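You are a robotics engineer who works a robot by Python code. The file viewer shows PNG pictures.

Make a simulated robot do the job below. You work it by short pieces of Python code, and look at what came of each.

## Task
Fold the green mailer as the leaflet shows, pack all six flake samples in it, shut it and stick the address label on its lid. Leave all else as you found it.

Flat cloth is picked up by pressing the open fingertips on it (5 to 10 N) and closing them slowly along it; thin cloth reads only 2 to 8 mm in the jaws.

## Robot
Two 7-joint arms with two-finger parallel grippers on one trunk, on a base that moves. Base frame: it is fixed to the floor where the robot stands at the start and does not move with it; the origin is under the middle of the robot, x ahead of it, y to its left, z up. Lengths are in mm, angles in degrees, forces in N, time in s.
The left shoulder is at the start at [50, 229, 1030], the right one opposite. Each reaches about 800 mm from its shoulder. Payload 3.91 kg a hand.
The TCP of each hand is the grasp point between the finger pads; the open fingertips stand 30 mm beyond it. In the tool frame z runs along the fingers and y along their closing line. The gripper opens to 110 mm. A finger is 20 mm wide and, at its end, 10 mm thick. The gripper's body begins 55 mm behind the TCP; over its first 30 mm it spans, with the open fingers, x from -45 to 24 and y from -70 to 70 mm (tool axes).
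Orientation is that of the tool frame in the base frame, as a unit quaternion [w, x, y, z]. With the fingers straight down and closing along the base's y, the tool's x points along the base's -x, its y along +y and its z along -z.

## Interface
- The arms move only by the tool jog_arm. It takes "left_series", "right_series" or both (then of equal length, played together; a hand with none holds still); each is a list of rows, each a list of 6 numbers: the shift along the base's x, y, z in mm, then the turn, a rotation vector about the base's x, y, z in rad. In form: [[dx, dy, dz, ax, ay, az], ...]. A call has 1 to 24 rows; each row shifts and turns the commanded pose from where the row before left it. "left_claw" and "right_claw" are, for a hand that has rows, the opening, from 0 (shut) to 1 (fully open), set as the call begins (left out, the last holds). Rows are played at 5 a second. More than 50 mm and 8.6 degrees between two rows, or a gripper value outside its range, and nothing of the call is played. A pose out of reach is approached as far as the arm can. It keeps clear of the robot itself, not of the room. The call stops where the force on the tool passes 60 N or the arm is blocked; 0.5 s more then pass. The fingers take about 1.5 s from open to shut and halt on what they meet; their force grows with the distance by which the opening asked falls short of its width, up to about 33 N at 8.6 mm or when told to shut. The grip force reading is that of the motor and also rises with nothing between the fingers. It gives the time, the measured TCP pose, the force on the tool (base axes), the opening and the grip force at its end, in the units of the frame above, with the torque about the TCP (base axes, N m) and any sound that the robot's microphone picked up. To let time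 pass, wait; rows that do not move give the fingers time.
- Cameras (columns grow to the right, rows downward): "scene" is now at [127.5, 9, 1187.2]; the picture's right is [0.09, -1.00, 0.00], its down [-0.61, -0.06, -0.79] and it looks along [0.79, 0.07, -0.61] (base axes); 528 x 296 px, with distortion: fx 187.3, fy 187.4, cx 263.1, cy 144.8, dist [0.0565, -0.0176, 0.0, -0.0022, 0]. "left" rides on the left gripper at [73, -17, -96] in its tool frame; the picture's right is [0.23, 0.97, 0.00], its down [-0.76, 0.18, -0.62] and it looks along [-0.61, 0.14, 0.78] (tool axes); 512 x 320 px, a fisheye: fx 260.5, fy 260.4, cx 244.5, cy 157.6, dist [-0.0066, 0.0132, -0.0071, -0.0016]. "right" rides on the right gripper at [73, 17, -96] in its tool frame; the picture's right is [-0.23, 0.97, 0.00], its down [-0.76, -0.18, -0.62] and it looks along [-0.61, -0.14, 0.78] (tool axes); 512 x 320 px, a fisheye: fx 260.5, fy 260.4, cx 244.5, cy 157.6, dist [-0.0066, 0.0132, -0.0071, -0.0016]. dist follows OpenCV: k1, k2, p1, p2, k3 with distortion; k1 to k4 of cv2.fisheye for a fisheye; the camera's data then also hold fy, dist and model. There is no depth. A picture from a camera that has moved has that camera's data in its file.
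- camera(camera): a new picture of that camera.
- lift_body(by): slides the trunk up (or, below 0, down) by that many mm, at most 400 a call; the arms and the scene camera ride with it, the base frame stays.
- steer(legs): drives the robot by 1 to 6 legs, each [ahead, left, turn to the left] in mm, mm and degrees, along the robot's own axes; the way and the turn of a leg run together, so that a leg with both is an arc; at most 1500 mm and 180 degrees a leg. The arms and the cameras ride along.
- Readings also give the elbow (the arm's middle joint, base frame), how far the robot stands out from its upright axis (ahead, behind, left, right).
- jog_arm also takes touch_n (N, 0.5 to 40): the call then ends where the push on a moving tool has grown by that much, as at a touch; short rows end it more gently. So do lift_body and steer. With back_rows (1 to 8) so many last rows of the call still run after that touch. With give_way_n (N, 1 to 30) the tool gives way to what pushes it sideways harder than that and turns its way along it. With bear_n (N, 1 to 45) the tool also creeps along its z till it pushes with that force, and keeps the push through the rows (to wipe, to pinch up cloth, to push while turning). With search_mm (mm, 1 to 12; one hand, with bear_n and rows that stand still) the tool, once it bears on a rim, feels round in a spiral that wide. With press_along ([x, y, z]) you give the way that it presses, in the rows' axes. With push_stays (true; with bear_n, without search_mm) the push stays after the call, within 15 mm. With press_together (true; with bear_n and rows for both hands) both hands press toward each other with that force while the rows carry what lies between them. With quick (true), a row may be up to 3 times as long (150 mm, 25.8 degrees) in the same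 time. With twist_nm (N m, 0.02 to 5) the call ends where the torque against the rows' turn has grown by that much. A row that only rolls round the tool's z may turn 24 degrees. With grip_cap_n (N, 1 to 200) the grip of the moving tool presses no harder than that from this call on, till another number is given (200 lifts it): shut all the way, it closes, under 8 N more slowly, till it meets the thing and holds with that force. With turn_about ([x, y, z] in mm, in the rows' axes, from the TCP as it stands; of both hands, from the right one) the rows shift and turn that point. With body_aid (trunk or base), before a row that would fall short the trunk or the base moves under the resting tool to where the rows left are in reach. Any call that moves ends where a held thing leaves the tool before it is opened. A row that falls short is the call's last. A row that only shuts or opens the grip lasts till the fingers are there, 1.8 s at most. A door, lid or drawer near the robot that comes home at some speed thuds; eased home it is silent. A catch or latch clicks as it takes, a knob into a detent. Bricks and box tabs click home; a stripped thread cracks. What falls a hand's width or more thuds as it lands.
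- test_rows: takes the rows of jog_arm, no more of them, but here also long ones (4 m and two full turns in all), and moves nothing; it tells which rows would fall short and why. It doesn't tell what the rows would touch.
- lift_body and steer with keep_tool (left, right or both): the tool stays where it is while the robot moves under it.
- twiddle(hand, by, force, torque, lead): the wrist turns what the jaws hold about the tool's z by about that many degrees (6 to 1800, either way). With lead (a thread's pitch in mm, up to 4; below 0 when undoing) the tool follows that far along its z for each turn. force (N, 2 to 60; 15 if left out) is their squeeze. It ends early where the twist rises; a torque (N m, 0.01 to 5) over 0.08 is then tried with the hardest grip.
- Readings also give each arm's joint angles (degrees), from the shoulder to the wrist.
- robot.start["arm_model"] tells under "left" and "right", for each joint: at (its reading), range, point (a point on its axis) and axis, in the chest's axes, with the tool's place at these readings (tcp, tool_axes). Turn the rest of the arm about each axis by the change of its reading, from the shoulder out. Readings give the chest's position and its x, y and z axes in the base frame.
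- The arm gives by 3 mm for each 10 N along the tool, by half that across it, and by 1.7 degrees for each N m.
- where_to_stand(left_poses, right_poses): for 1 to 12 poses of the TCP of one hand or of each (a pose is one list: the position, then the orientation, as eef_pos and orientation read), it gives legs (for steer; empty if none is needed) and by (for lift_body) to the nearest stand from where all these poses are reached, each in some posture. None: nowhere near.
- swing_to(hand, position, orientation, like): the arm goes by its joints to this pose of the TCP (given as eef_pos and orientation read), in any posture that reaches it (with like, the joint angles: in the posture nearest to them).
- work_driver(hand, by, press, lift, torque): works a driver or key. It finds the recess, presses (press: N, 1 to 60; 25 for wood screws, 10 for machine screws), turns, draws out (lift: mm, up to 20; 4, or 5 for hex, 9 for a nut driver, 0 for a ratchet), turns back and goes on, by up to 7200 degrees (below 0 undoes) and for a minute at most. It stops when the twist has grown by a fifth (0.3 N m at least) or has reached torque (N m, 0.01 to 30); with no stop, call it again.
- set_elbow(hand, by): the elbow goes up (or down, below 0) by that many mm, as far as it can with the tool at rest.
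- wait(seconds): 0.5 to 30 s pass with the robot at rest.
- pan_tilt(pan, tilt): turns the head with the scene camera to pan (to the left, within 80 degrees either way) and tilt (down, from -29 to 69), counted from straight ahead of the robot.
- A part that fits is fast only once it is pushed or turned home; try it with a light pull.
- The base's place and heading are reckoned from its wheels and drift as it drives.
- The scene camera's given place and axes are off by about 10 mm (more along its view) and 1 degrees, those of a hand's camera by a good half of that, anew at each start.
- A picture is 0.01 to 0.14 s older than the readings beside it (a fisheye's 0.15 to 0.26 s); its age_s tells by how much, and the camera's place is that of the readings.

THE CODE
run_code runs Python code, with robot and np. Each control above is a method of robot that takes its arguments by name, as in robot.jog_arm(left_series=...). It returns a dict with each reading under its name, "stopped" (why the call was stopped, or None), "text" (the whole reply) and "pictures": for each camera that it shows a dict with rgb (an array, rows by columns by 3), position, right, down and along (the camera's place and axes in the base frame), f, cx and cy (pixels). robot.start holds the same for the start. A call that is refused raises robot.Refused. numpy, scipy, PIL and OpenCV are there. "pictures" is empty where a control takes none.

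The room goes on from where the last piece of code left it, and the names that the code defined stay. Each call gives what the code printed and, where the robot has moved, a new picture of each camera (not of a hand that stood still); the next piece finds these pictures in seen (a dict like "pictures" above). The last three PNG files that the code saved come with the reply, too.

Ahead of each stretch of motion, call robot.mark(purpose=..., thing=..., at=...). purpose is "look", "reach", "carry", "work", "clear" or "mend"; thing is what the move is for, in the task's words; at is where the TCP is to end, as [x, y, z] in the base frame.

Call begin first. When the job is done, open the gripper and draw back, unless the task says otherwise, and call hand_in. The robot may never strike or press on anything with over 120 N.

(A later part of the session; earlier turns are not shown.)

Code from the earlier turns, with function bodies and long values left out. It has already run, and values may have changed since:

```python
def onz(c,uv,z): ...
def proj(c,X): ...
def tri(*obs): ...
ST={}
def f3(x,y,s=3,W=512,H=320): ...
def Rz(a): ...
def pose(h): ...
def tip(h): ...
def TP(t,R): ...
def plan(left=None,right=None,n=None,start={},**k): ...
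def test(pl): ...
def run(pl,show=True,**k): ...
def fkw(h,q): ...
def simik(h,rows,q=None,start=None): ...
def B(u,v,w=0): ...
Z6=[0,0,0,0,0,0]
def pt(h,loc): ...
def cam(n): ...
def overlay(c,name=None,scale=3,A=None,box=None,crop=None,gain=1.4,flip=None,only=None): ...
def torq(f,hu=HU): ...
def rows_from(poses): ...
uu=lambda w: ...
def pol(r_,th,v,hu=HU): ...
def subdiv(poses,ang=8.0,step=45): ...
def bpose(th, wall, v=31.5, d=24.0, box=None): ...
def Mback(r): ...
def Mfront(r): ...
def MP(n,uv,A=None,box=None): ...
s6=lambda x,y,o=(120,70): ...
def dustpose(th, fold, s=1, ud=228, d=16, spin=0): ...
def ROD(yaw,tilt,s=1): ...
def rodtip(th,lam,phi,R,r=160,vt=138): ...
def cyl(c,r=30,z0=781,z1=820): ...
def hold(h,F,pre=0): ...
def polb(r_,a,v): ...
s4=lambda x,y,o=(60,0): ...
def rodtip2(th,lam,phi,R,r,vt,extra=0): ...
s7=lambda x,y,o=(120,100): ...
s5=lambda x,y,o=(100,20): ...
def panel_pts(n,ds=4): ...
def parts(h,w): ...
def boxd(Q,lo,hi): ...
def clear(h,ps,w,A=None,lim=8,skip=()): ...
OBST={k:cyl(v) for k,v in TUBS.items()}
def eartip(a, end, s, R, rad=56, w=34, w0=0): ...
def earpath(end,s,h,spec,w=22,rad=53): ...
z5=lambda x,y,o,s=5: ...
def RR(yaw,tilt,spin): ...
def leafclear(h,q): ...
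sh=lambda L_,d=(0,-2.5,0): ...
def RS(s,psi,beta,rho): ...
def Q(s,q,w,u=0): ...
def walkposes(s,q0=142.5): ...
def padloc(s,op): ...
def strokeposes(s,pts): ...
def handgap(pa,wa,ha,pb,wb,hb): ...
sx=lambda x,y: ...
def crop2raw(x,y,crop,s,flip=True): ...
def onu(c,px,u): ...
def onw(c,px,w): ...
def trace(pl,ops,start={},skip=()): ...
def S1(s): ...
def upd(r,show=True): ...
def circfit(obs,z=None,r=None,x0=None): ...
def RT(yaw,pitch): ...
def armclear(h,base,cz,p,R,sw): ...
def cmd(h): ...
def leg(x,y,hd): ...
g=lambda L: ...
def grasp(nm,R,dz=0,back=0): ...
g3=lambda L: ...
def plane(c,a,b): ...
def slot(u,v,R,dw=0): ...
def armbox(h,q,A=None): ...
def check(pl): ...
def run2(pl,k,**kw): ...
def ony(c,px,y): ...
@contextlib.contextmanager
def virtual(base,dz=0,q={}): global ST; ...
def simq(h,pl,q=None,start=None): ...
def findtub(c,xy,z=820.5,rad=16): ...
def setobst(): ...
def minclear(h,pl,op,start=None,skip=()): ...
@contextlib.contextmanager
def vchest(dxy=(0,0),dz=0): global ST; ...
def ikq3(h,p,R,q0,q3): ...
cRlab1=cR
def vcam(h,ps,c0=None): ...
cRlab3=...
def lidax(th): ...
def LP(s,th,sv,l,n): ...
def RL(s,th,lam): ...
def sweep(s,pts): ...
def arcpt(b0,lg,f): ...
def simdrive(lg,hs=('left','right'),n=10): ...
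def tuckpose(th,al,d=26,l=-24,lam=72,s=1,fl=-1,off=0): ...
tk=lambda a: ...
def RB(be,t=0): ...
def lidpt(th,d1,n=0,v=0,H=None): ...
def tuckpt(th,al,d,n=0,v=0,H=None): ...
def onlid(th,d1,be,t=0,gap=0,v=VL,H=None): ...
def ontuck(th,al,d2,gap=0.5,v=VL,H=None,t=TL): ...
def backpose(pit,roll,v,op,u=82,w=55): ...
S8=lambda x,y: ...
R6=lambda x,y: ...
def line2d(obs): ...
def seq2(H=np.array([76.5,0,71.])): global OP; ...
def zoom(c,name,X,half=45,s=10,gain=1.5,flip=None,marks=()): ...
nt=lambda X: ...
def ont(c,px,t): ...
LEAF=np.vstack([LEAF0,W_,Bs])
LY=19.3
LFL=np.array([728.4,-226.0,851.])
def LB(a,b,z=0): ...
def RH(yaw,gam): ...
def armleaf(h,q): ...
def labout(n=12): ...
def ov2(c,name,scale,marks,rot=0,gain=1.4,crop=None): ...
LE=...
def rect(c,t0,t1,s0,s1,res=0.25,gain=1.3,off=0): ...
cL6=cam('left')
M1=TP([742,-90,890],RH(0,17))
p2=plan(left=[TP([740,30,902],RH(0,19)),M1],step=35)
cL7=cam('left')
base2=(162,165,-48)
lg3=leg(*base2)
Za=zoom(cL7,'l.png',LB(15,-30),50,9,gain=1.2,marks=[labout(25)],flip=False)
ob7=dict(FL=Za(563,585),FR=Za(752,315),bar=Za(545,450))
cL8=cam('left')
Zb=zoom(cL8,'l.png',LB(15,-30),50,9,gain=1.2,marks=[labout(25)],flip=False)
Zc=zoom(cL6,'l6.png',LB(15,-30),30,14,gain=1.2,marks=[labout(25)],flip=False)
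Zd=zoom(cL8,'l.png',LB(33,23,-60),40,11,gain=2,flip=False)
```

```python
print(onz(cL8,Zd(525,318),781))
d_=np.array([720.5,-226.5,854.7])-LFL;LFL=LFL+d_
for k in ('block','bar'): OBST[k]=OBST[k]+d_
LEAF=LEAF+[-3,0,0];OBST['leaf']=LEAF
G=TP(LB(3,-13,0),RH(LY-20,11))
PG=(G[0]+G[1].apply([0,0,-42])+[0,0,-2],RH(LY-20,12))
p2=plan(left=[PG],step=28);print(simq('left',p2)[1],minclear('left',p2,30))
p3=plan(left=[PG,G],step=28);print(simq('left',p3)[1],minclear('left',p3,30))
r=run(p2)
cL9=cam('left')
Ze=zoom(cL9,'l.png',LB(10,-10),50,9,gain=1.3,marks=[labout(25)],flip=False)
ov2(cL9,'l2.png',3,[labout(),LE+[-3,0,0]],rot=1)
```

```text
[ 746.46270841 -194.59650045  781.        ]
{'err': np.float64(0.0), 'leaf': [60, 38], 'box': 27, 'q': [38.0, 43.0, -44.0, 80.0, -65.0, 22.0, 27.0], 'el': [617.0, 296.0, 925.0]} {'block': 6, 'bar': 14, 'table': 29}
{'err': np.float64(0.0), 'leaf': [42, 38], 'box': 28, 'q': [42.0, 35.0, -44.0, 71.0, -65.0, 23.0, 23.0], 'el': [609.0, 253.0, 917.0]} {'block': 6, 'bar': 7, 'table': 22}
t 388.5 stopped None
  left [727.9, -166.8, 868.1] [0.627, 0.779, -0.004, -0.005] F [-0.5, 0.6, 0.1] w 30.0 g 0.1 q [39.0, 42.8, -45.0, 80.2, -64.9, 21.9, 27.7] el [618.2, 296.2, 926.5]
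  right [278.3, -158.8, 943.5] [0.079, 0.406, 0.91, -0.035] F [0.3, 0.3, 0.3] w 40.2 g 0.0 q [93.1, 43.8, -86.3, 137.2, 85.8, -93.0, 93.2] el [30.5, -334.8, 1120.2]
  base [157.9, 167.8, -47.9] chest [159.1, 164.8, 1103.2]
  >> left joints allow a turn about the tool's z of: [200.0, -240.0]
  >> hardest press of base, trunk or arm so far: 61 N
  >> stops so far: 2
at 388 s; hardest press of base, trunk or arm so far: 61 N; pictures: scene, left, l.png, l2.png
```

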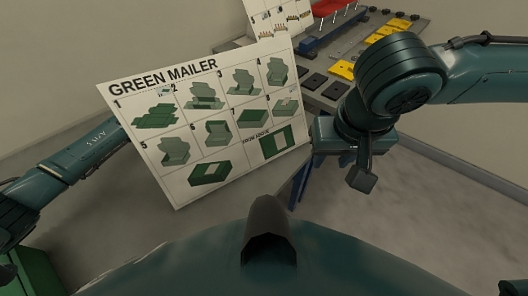

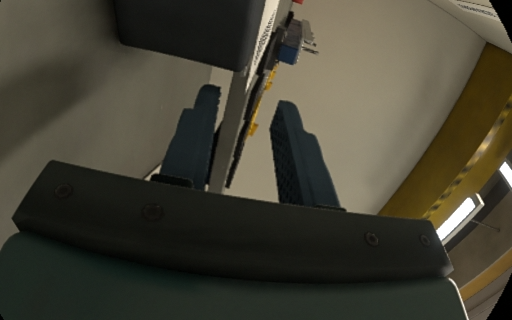

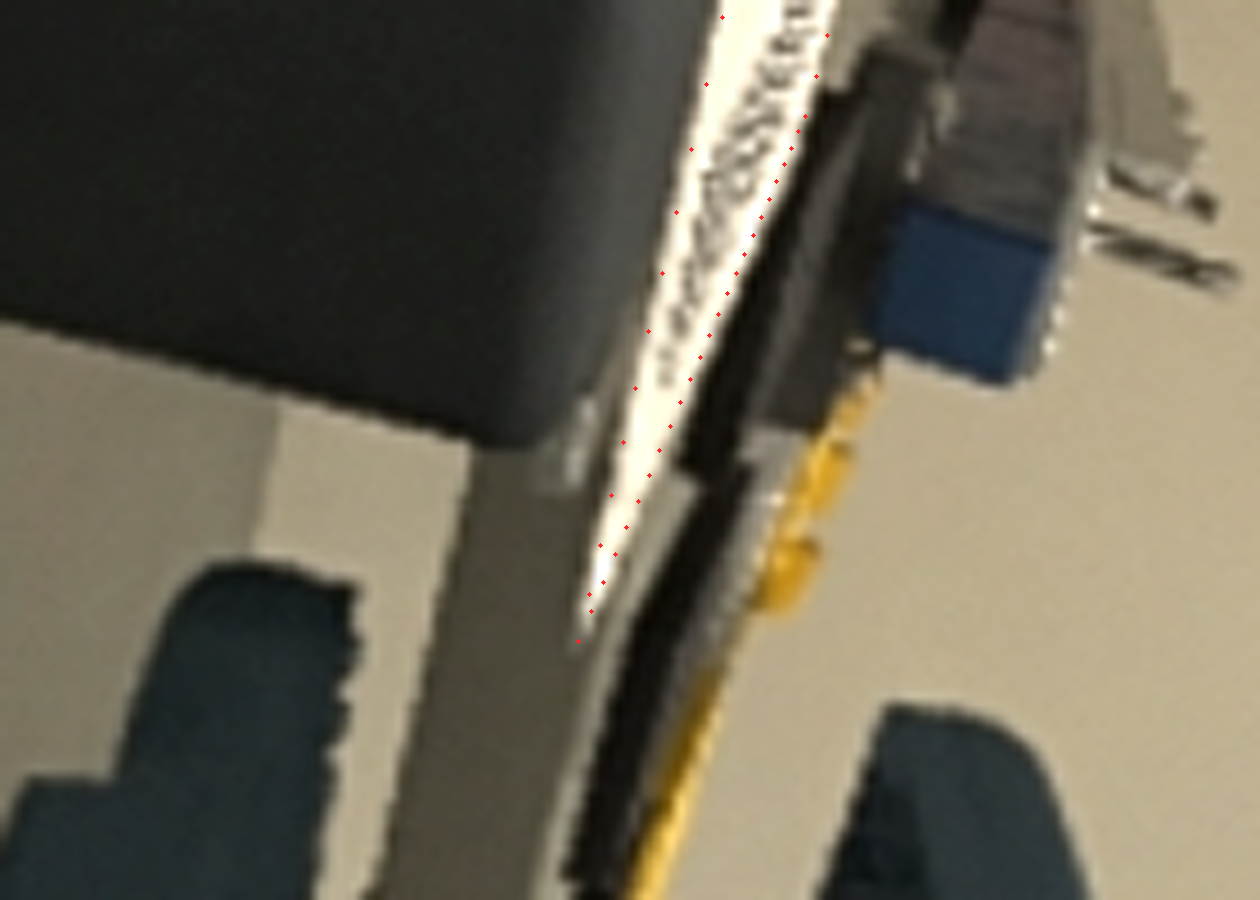

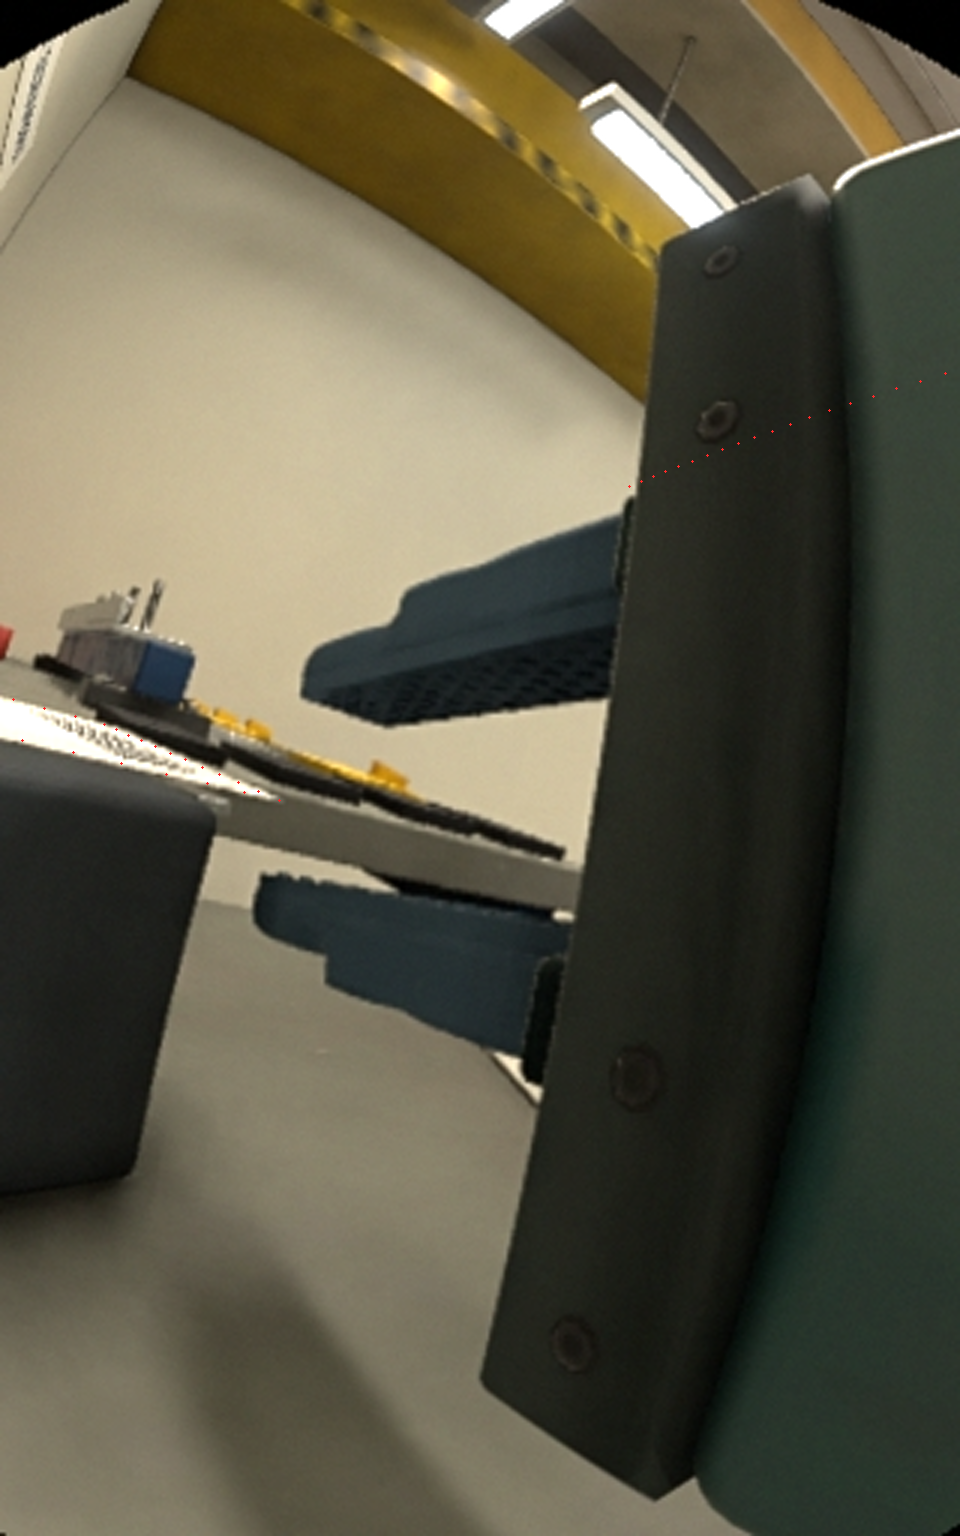

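```python
FLn,res=tri((cL8,Zb(554,585)),(cL9,Ze(577,655)));print(FLn,res)
barn=tri((cL8,Zb(540,452)),(cL9,Ze(575,492)));print(barn,Rz(-LY).apply(barn[0]-FLn).round(1))
print('foot',onz(cL9,(511-1175/3,133/3),781),Rz(-LY).apply(onz(cL9,(511-1175/3,133/3),781)-FLn).round(1))
LFL=np.array(FLn)
G=TP(LB(4,-14,0.5),RH(LY-19,6))
p3=plan(left=[TP(LB(-3,6,0.5),RH(LY-19,8)),G],step=15);print(len(p3['left_series']),simq('left',p3)[1],minclear('left',p3,26));test(p3)
```

```text
[ 721.1 -223.2  855.3] [0.1, 0.1]
(array([ 742.3, -199.8,  855.1]), [0.5, 0.5]) [27.7 15.1 -0.2]
foot [ 744.65281407 -193.9550915   781.        ] [ 31.9  19.8 -74.3]
5 {'err': np.float64(0.0), 'leaf': [40, 20], 'box': 22, 'q': [37.0, 31.0, -36.0, 70.0, -61.0, 25.0, 12.0], 'el': [591.0, 251.0, 895.0]} {'block': 5, 'bar': 7, 'table': 14, 'leaf': 20}
5 rows: every row is in reach
at 388 s; hardest press of base, trunk or arm so far: 61 N; pictures: scene
```

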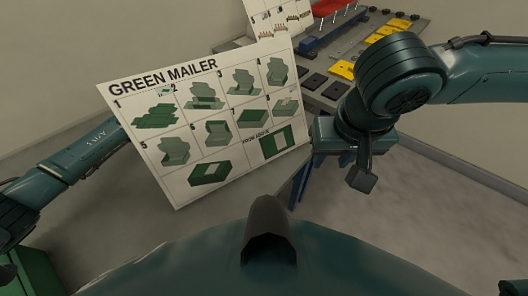

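```python
robot.mark(purpose='reach',thing='address label',at=[float(x) for x in G[0]])
r=run(p3,touch_n=4)
cL10=cam('left')
Zf=zoom(cL10,'l.png',LB(10,-10),50,9,gain=1.5,marks=[labout(25)],flip=False)
print(Rz(-LY).apply(tip('left')-LFL).round(1))
```

```text
t 390.8 stopped None
  left [730.5, -203.0, 857.6] [0.67, 0.743, 0.003, 0.003] F [-0.5, 0.1, 0.7] w 30.0 g 0.0 q [36.6, 31.1, -36.0, 70.2, -60.4, 24.6, 12.2] el [590.9, 252.6, 896.5]
  right [278.3, -159.0, 943.4] [0.08, 0.407, 0.909, -0.036] F [0.5, 0.2, 1.2] w 40.2 g 0.0 q [93.1, 43.8, -86.2, 137.2, 85.8, -93.0, 93.2] el [30.5, -334.8, 1120.2]
  base [157.9, 167.8, -47.9] chest [159.1, 164.7, 1103.2]
  >> left joints allow a turn about the tool's z of: [190.0, -240.0]
  >> hardest press of base, trunk or arm so far: 61 N
  >> stops so far: 2
[  5.9 -12.3  -0.8]
at 391 s; hardest press of base, trunk or arm so far: 61 N; pictures: scene, left, l.png
```

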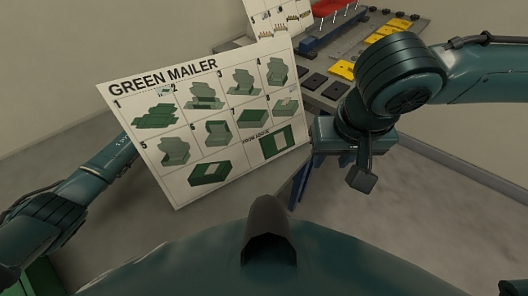

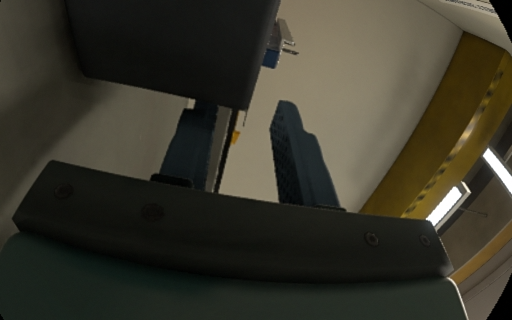

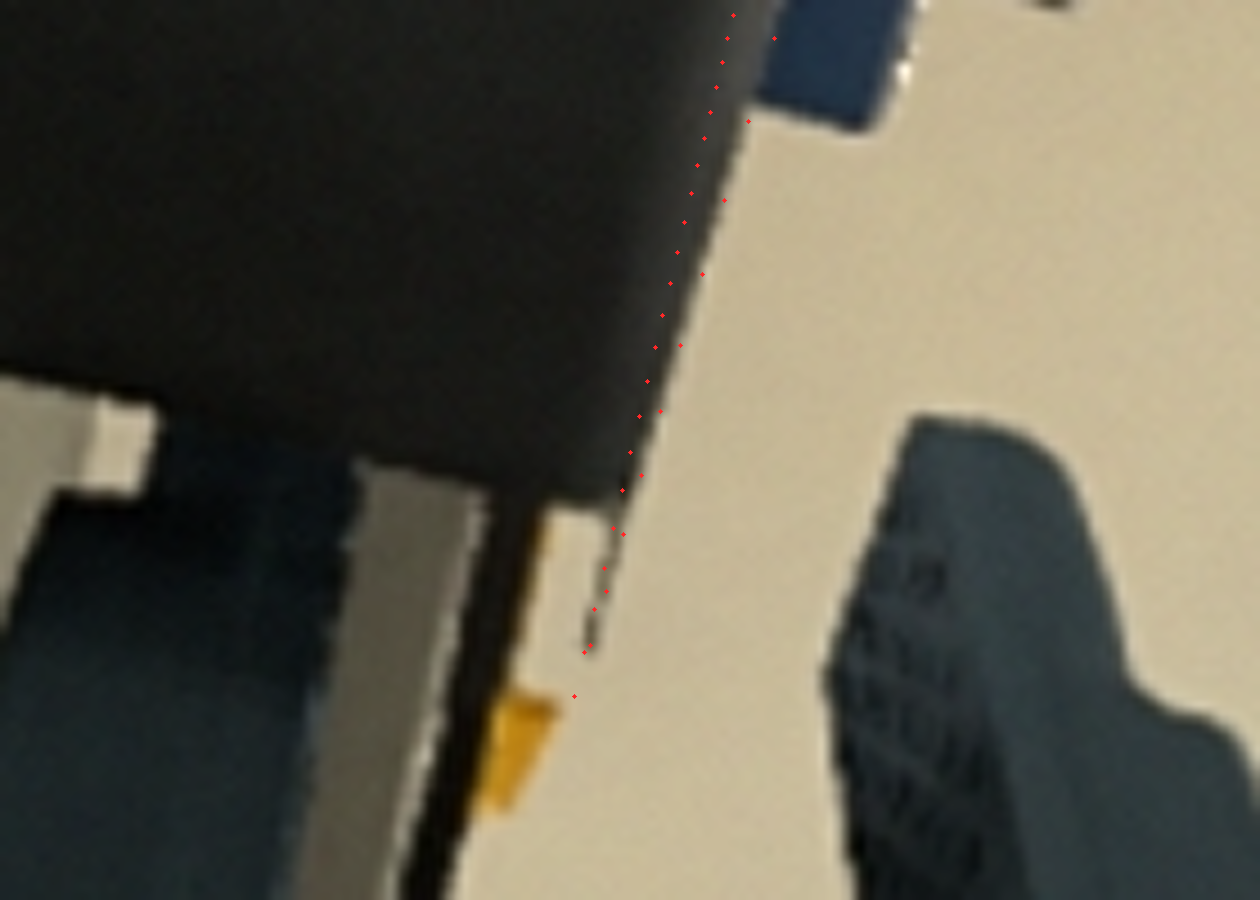

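```python
for o in ([(cL8,Zb(554,585)),(cL10,Zf(589,660))],[(cL8,Zb(554,585)),(cL9,Ze(578,648)),(cL10,Zf(589,660))]):
    X,res=tri(*o);p,R=pose('left');print(X,res,'tool',R.inv().apply(X-p).round(1))
X=tri((cL8,Zb(540,452)),(cL9,Ze(575,492)),(cL10,Zf(612,525)));print('bar',X,R.inv().apply(X[0]-p).round(1))
print('block edge',R.inv().apply(onz(cL10,(82,76),781)-p).round(1),onz(cL10,(82,76),781))
fp=lambda y:pt('left',[10,y,30])
print(proj(cL10,[fp(15),pt('left',[-10,15,30])]).round(1),Zf(915,415),Zf(822,680))
```

```text
[ 720.4 -227.4  855.1] [0.9, 0.9] tool [-10.3   0.   24.4]
[ 720.2 -227.3  855. ] [0.6, 0.6, 1.2] tool [-10.5  -0.1  24.4]
bar (array([ 740.5, -206.4,  854.1]), [0.4, 1.0, 0.7]) [10.  -3.1  3.8]
block edge [ 16.1 -76.9   1.3] [ 746.57535558 -196.22453705  781.        ]
[[278.2  96.3]
 [267.6 127.3]] (279.1666666666667, 99.61111111111111) (268.8333333333333, 129.05555555555554)
at 391 s; hardest press of base, trunk or arm so far: 61 N; pictures: none, as the robot has not moved
```

```python
LFL=np.array([720.3,-227.3,855.0])
p,R=pose('left');d=R.apply([-3.2,0,9]);d[2]=0.2
rows=[list(d/2)+[0,0,0]]*2;print(simq('left',{'left_series':rows})[1])
r=upd(robot.jog_arm(left_series=rows,touch_n=4),False)
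p,R=pose('left');print(R.inv().apply(LFL-p).round(1))
cL11=cam('left')
if not r['stopped']:
    r=upd(robot.jog_arm(left_series=[Z6],left_claw=0))
cL12=cam('left');print(ST['left_torque'])
Zg=zoom(cL11,'l.png',LB(10,-10),50,9,gain=1.5,marks=[labout(25)],flip=False);Zh=zoom(cL12,'l2.png',LB(10,-10),50,9,gain=2.5,flip=False)
```

```text
{'err': np.float64(0.0), 'leaf': [35, 29], 'box': 39, 'q': [37.0, 30.0, -36.0, 69.0, -61.0, 24.0, 12.0], 'el': [590.0, 245.0, 894.0]}
[-7.1  0.  12.8]
t 393.1 stopped None
  left [726.3, -215.2, 858.8] [0.676, 0.737, 0.002, 0.007] F [0.8, 0.7, 4.4] w 0.0 g 30.5 q [37.1, 28.8, -35.3, 68.6, -60.1, 24.6, 10.0] el [585.4, 243.2, 888.5]
  right [277.9, -158.7, 943.6] [0.081, 0.407, 0.909, -0.036] F [0.0, 0.1, 0.4] w 40.2 g 0.1 q [93.0, 43.8, -86.3, 137.2, 85.8, -93.0, 93.2] el [30.5, -334.8, 1120.2]
  base [157.9, 167.8, -47.9] chest [158.7, 165.1, 1103.2]
  >> left_mean force: [0.02, 0.24, 2.28]
  >> right_mean force: [-0.03, -0.13, -0.25]
  >> left joints allow a turn about the tool's z of: [190.0, -240.0]
  >> hardest press of base, trunk or arm so far: 61 N
  >> stops so far: 2
[-0.33, -0.17, 0.02]
at 393 s; hardest press of base, trunk or arm so far: 61 N; pictures: scene, left, l.png, l2.png
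```

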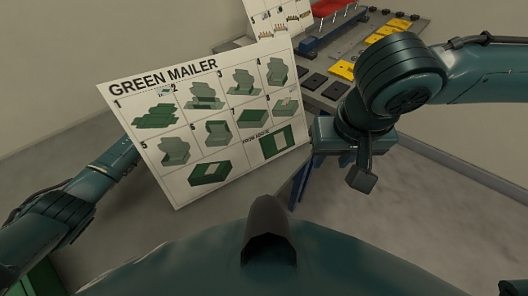

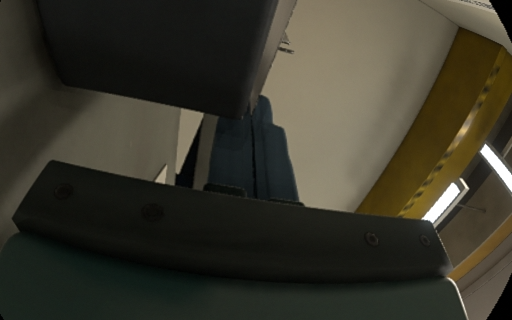

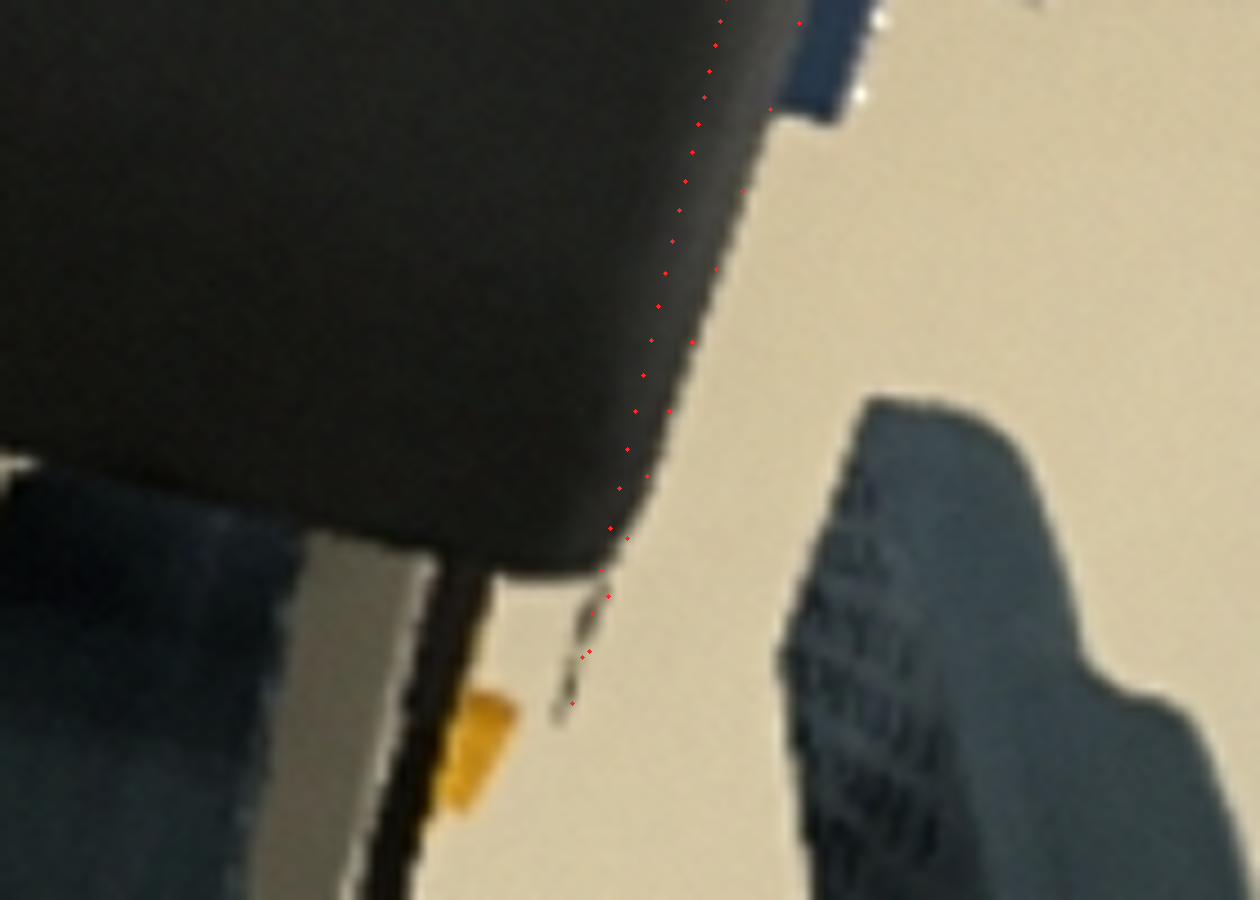

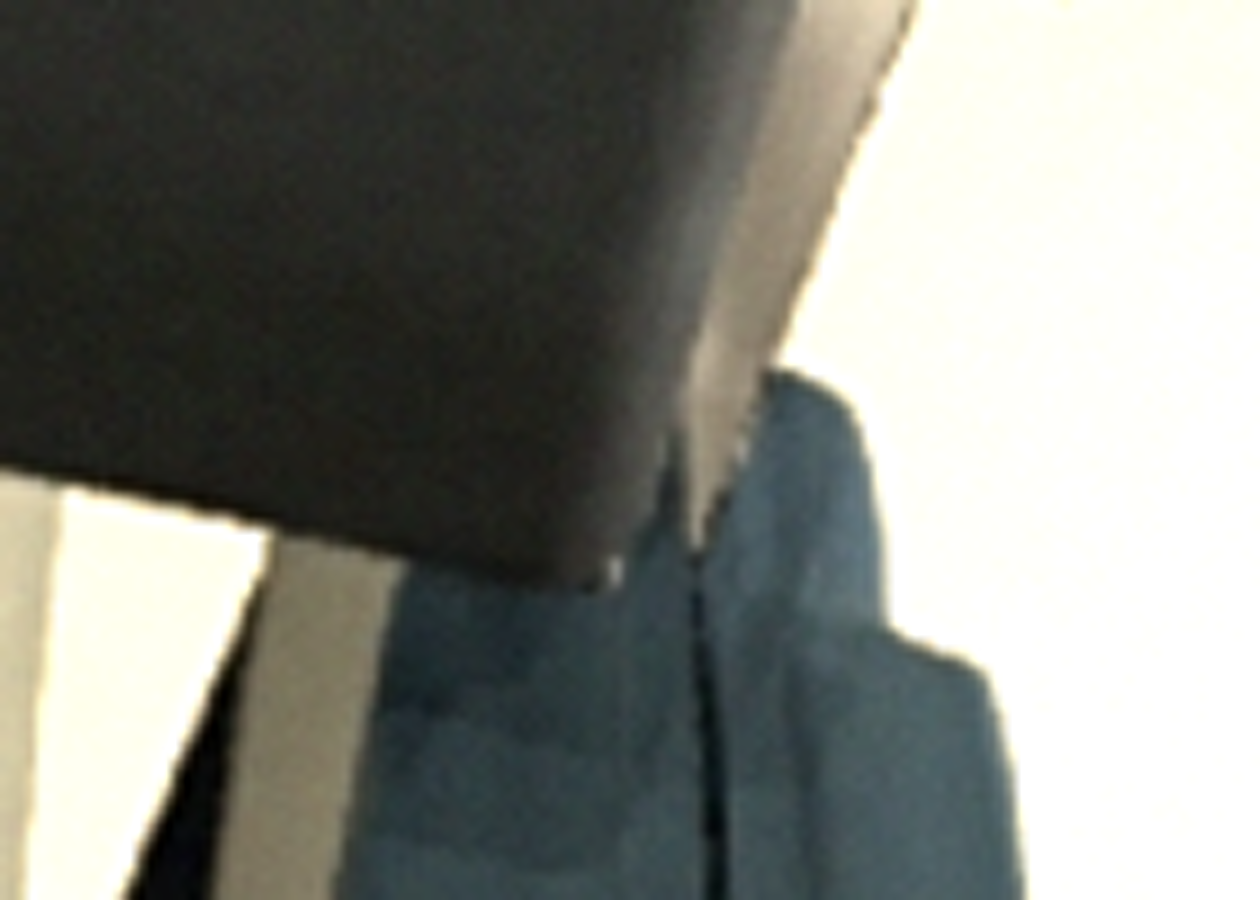

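```python
robot.mark(purpose='carry',thing='address label',at=[float(x) for x in B(-45,35,115)])
rows=[[0,0,5,0,0,0],[0,0,8,0,0,0],[0,2,10,0,0,0],[1,8,12,0,0,0]];print(simq('left',{'left_series':rows})[1])
r=upd(robot.jog_arm(left_series=rows,touch_n=10))
cL13=cam('left');print(ST['left_torque'])
ov2(cL13,'l.png',3,[],rot=1,gain=1.6)
```

```text
{'err': np.float64(0.001), 'leaf': [32, 28], 'box': 39, 'q': [39.0, 35.0, -40.0, 76.0, -62.0, 21.0, 19.0], 'el': [605.0, 260.0, 911.0]}
t 395.0 stopped None
  left [726.9, -206.1, 891.3] [0.67, 0.742, 0.002, 0.005] F [0.3, 0.7, -0.3] w 0.0 g 30.3 q [40.1, 35.3, -40.9, 75.4, -62.6, 21.0, 20.9] el [606.7, 262.7, 910.8]
  right [278.2, -158.9, 943.5] [0.08, 0.407, 0.909, -0.036] F [-0.2, 0.2, -0.6] w 40.2 g 0.0 q [93.1, 43.8, -86.2, 137.2, 85.8, -93.0, 93.2] el [30.5, -334.8, 1120.2]
  base [157.9, 167.8, -47.9] chest [159.1, 164.8, 1103.2]
  >> left joints allow a turn about the tool's z of: [200.0, -240.0]
  >> hardest press of base, trunk or arm so far: 61 N
  >> stops so far: 2
[-0.02, -0.01, -0.04]
at 395 s; hardest press of base, trunk or arm so far: 61 N; pictures: scene, left, l.png
```

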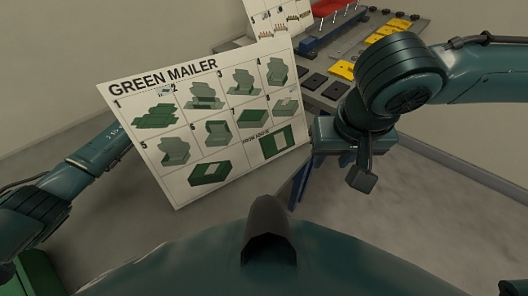

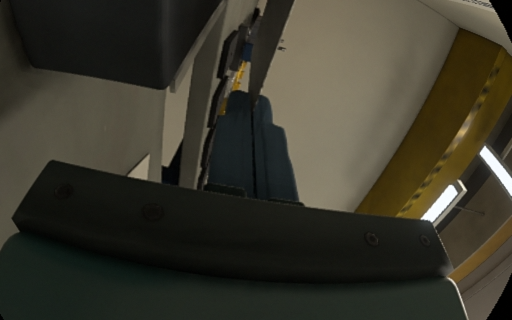

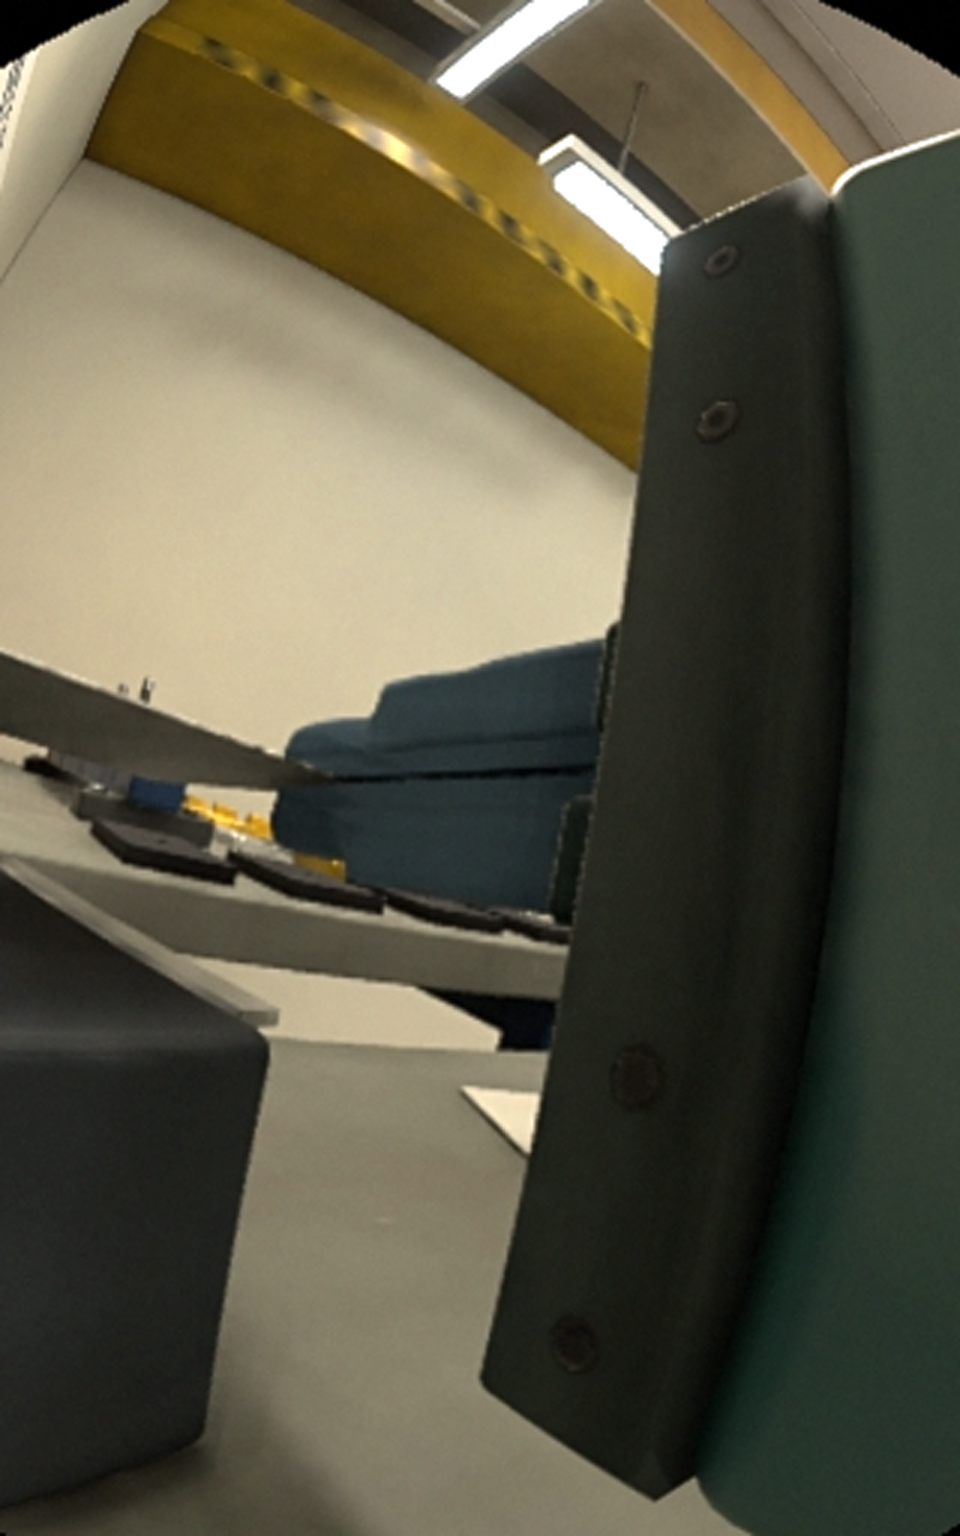

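```python
LT0=np.array([-7.1,0,12.8]);DL=19.3
def labtool(n=10,L=114,W=79,c0=None,d=None):
    c0=LT0 if c0 is None else c0;d=np.radians(DL if d is None else d);a=np.array([np.cos(d),0,-np.sin(d)]);b=np.array([np.sin(d),0,np.cos(d)])
    c=[c0,c0+L*a,c0+L*a+W*b,c0+W*b];return np.vstack([np.linspace(c[i],c[(i+1)%4],n) for i in range(4)])
M2=TP([742,-45,925],RH(0,15))
p4=plan(left=[TP([733,-170,905],RH(0,9)),M2],step=35);q,i=simq('left',p4);print(i,minclear('left',p4,0))
bB=(168,220,-14);bC=(162,390,0);b0=ST['robot x, y, heading'];lgB=leg(*bB)
for f in np.linspace(0,1,6):
    with virtual(arcpt(b0,lgB,f)):
        q,e=simik('left',[Z6]*2,q,M2)[-1];qR=np.array(ST['right_joint angles'])
        print(np.round(arcpt(b0,lgB,f)),round(e,3),q.round(),fkw('left',q)[0][3].round(),leafclear('left',q),armbox('left',q),'R',leafclear('right',qR))
        lgC=leg(*bC)
for f in np.linspace(0,1,5):
    with virtual(arcpt(bB,lgC,f)):
        L=fkw('left',q);print(np.round(arcpt(bB,lgC,f)),L[1].round(),L[0][3].round(),leafclear('left',q),armbox('left',q),'R',leafclear('right',qR),fkw('right',qR)[1].round(),armbox('right',qR))
```

```text
{'err': np.float64(0.0), 'leaf': [48, 41], 'box': 30, 'q': [18.0, 72.0, -27.0, 102.0, -48.0, 24.0, 25.0], 'el': [613.0, 438.0, 1008.0]} {'bar': 25, 'block': 26}
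[158. 168. -48.] 0.0 [ 18.  72. -27. 102. -48.  24.  25.] [ 613.  438. 1008.] (107, 54) 99 R (292, 171)
[162. 178. -41.] 0.0 [ 36.  59. -40.  97. -63.  29.  36.] [608. 436. 975.] (107, 54) 66 R (264, 145)
[166. 188. -34.] 0.0 [ 45.  47. -47.  91. -69.  33.  39.] [600. 431. 958.] (107, 54) 49 R (241, 123)
[168. 198. -28.] 0.001 [ 52.  35. -52.  82. -72.  36.  38.] [587. 423. 951.] (107, 54) 42 R (222, 106)
[168. 209. -21.] 0.001 [ 56.  23. -54.  72. -72.  39.  34.] [570. 412. 951.] (107, 54) 43 R (204, 94)
[168. 220. -14.] 0.0 [ 60.  10. -56.  60. -71.  43.  28.] [549. 397. 959.] (107, 54) 52 R (162, 85)
[168. 220. -14.] [742. -16. 933.] [549. 397. 959.] (107, 54) 52 R (162, 85) [451.  15. 945.] 382
[170. 263. -10.] [758.  62. 933.] [540. 462. 959.] (171, 84) 52 R (148, 85) [465.  75. 945.] 339
[170. 305.  -7.] [769. 141. 933.] [526. 527. 959.] (240, 136) 52 R (138, 89) [476. 136. 945.] 302
[167. 348.  -4.] [775. 220. 933.] [509. 591. 959.] (311, 181) 59 R (131, 107) [483. 197. 945.] 273
[162. 390.   0.] [776. 300. 933.] [489. 653. 959.] (382, 241) 70 R (128, 152) [486. 259. 945.] 253
at 395 s; hardest press of base, trunk or arm so far: 61 N; pictures: none, as the robot has not moved
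```

```python
r=run(p4,show=False);print(ST['left_joint angles'],ST['left_gripper_width'],ST['left_grasp_force'])
cL14=cam('left')
r=upd(robot.steer(legs=[leg(*bB)],keep_tool='left'))
cL15=cam('left');ov2(cL15,'l.png',2,[pose('left')[1].apply(labtool(20))+pose('left')[0]],rot=1,gain=1.6)
```

```text
[18.8, 71.7, -27.5, 102.2, -47.1, 24.6, 25.0] 0.0 31.1
t 402.1 stopped None
  left [744.9, -10.9, 932.5] [0.611, 0.792, 0.003, 0.0] F [-0.7, 0.3, 0.4] w 0.0 g 30.7 q [60.8, 10.2, -56.9, 59.7, -68.2, 42.4, 27.0] el [549.5, 401.8, 961.9]
  right [451.5, 16.7, 944.7] [0.086, 0.12, 0.989, -0.01] F [0.4, -0.3, 0.6] w 40.2 g 0.1 q [93.1, 43.8, -86.2, 137.2, 85.8, -93.0, 93.2] el [347.2, -265.8, 1116.5]
  base [168.2, 217.2, -13.9] chest [170.5, 219.4, 1101.9]
  >> hardest press of base, trunk or arm so far: 61 N
  >> stops so far: 2
at 402 s; hardest press of base, trunk or arm so far: 61 N; pictures: scene, right, left, l.png
```

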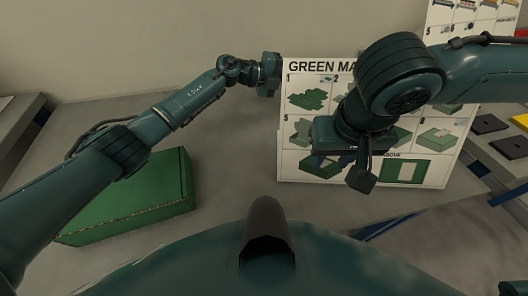

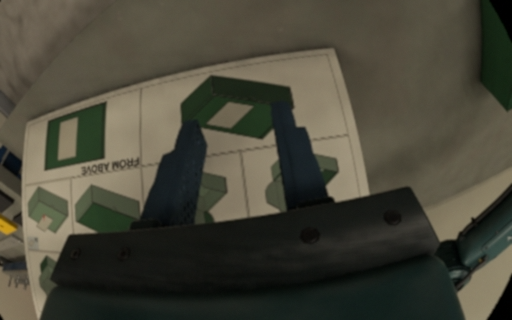

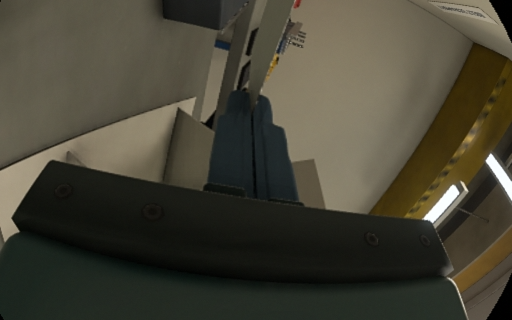

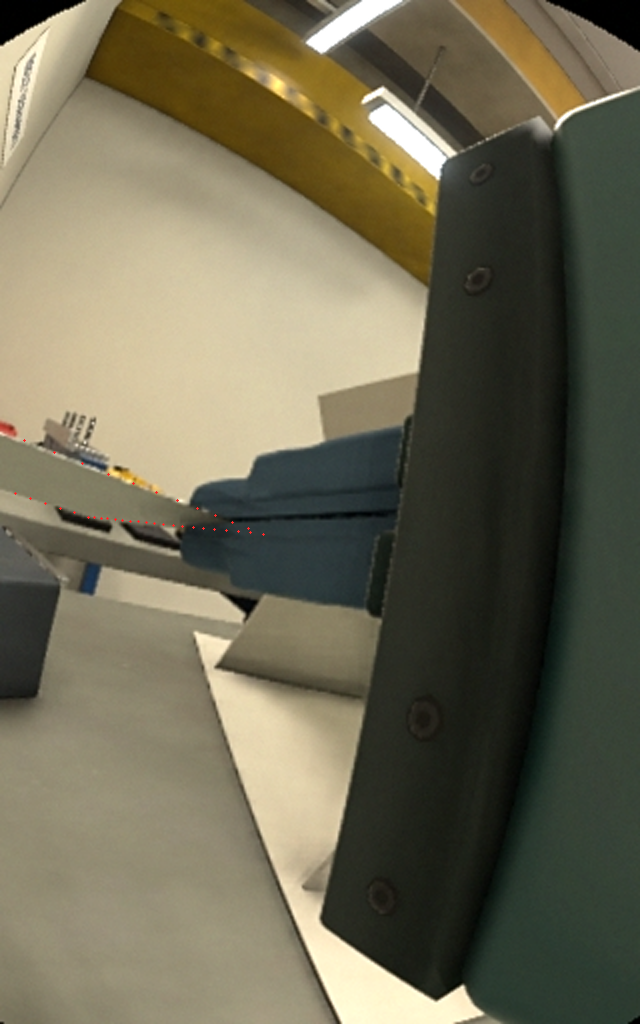

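```python
r=upd(robot.steer(legs=[leg(*bC)]))
cS=cam('scene');cR=cam('right');cL=cam('left')
LW=lambda ps=None,**k:(ps or pose('left'))[1].apply(labtool(**k))+(ps or pose('left'))[0]
Zs1=zoom(cS,'a.png',LW().mean(0),35,12,gain=1.0,marks=[LW(n=15)])
overlay(cS,'s.png',8,crop=(190,115,315,205),gain=2);overlay(cR,'r.png',3,gain=1.6)
```

```text
t 404.1 stopped None
  left [775.2, 311.1, 934.4] [0.607, 0.785, 0.1, 0.073] F [0.3, 0.7, 0.0] w 0.0 g 31.1 q [60.8, 10.3, -56.9, 59.7, -68.2, 42.4, 27.0] el [486.6, 664.0, 961.3]
  right [485.1, 268.1, 945.8] [0.087, -0.001, 0.996, -0.001] F [0.6, 1.1, -0.2] w 40.2 g 0.0 q [93.1, 43.8, -86.3, 137.2, 85.8, -93.0, 93.2] el [451.3, -35.3, 1118.3]
  base [162.8, 392.1, 0.1] chest [164.2, 394.9, 1102.9]
  >> hardest press of base, trunk or arm so far: 61 N
  >> stops so far: 2
at 404 s; hardest press of base, trunk or arm so far: 61 N; pictures: scene, right, left, a.png, s.png, r.png
```

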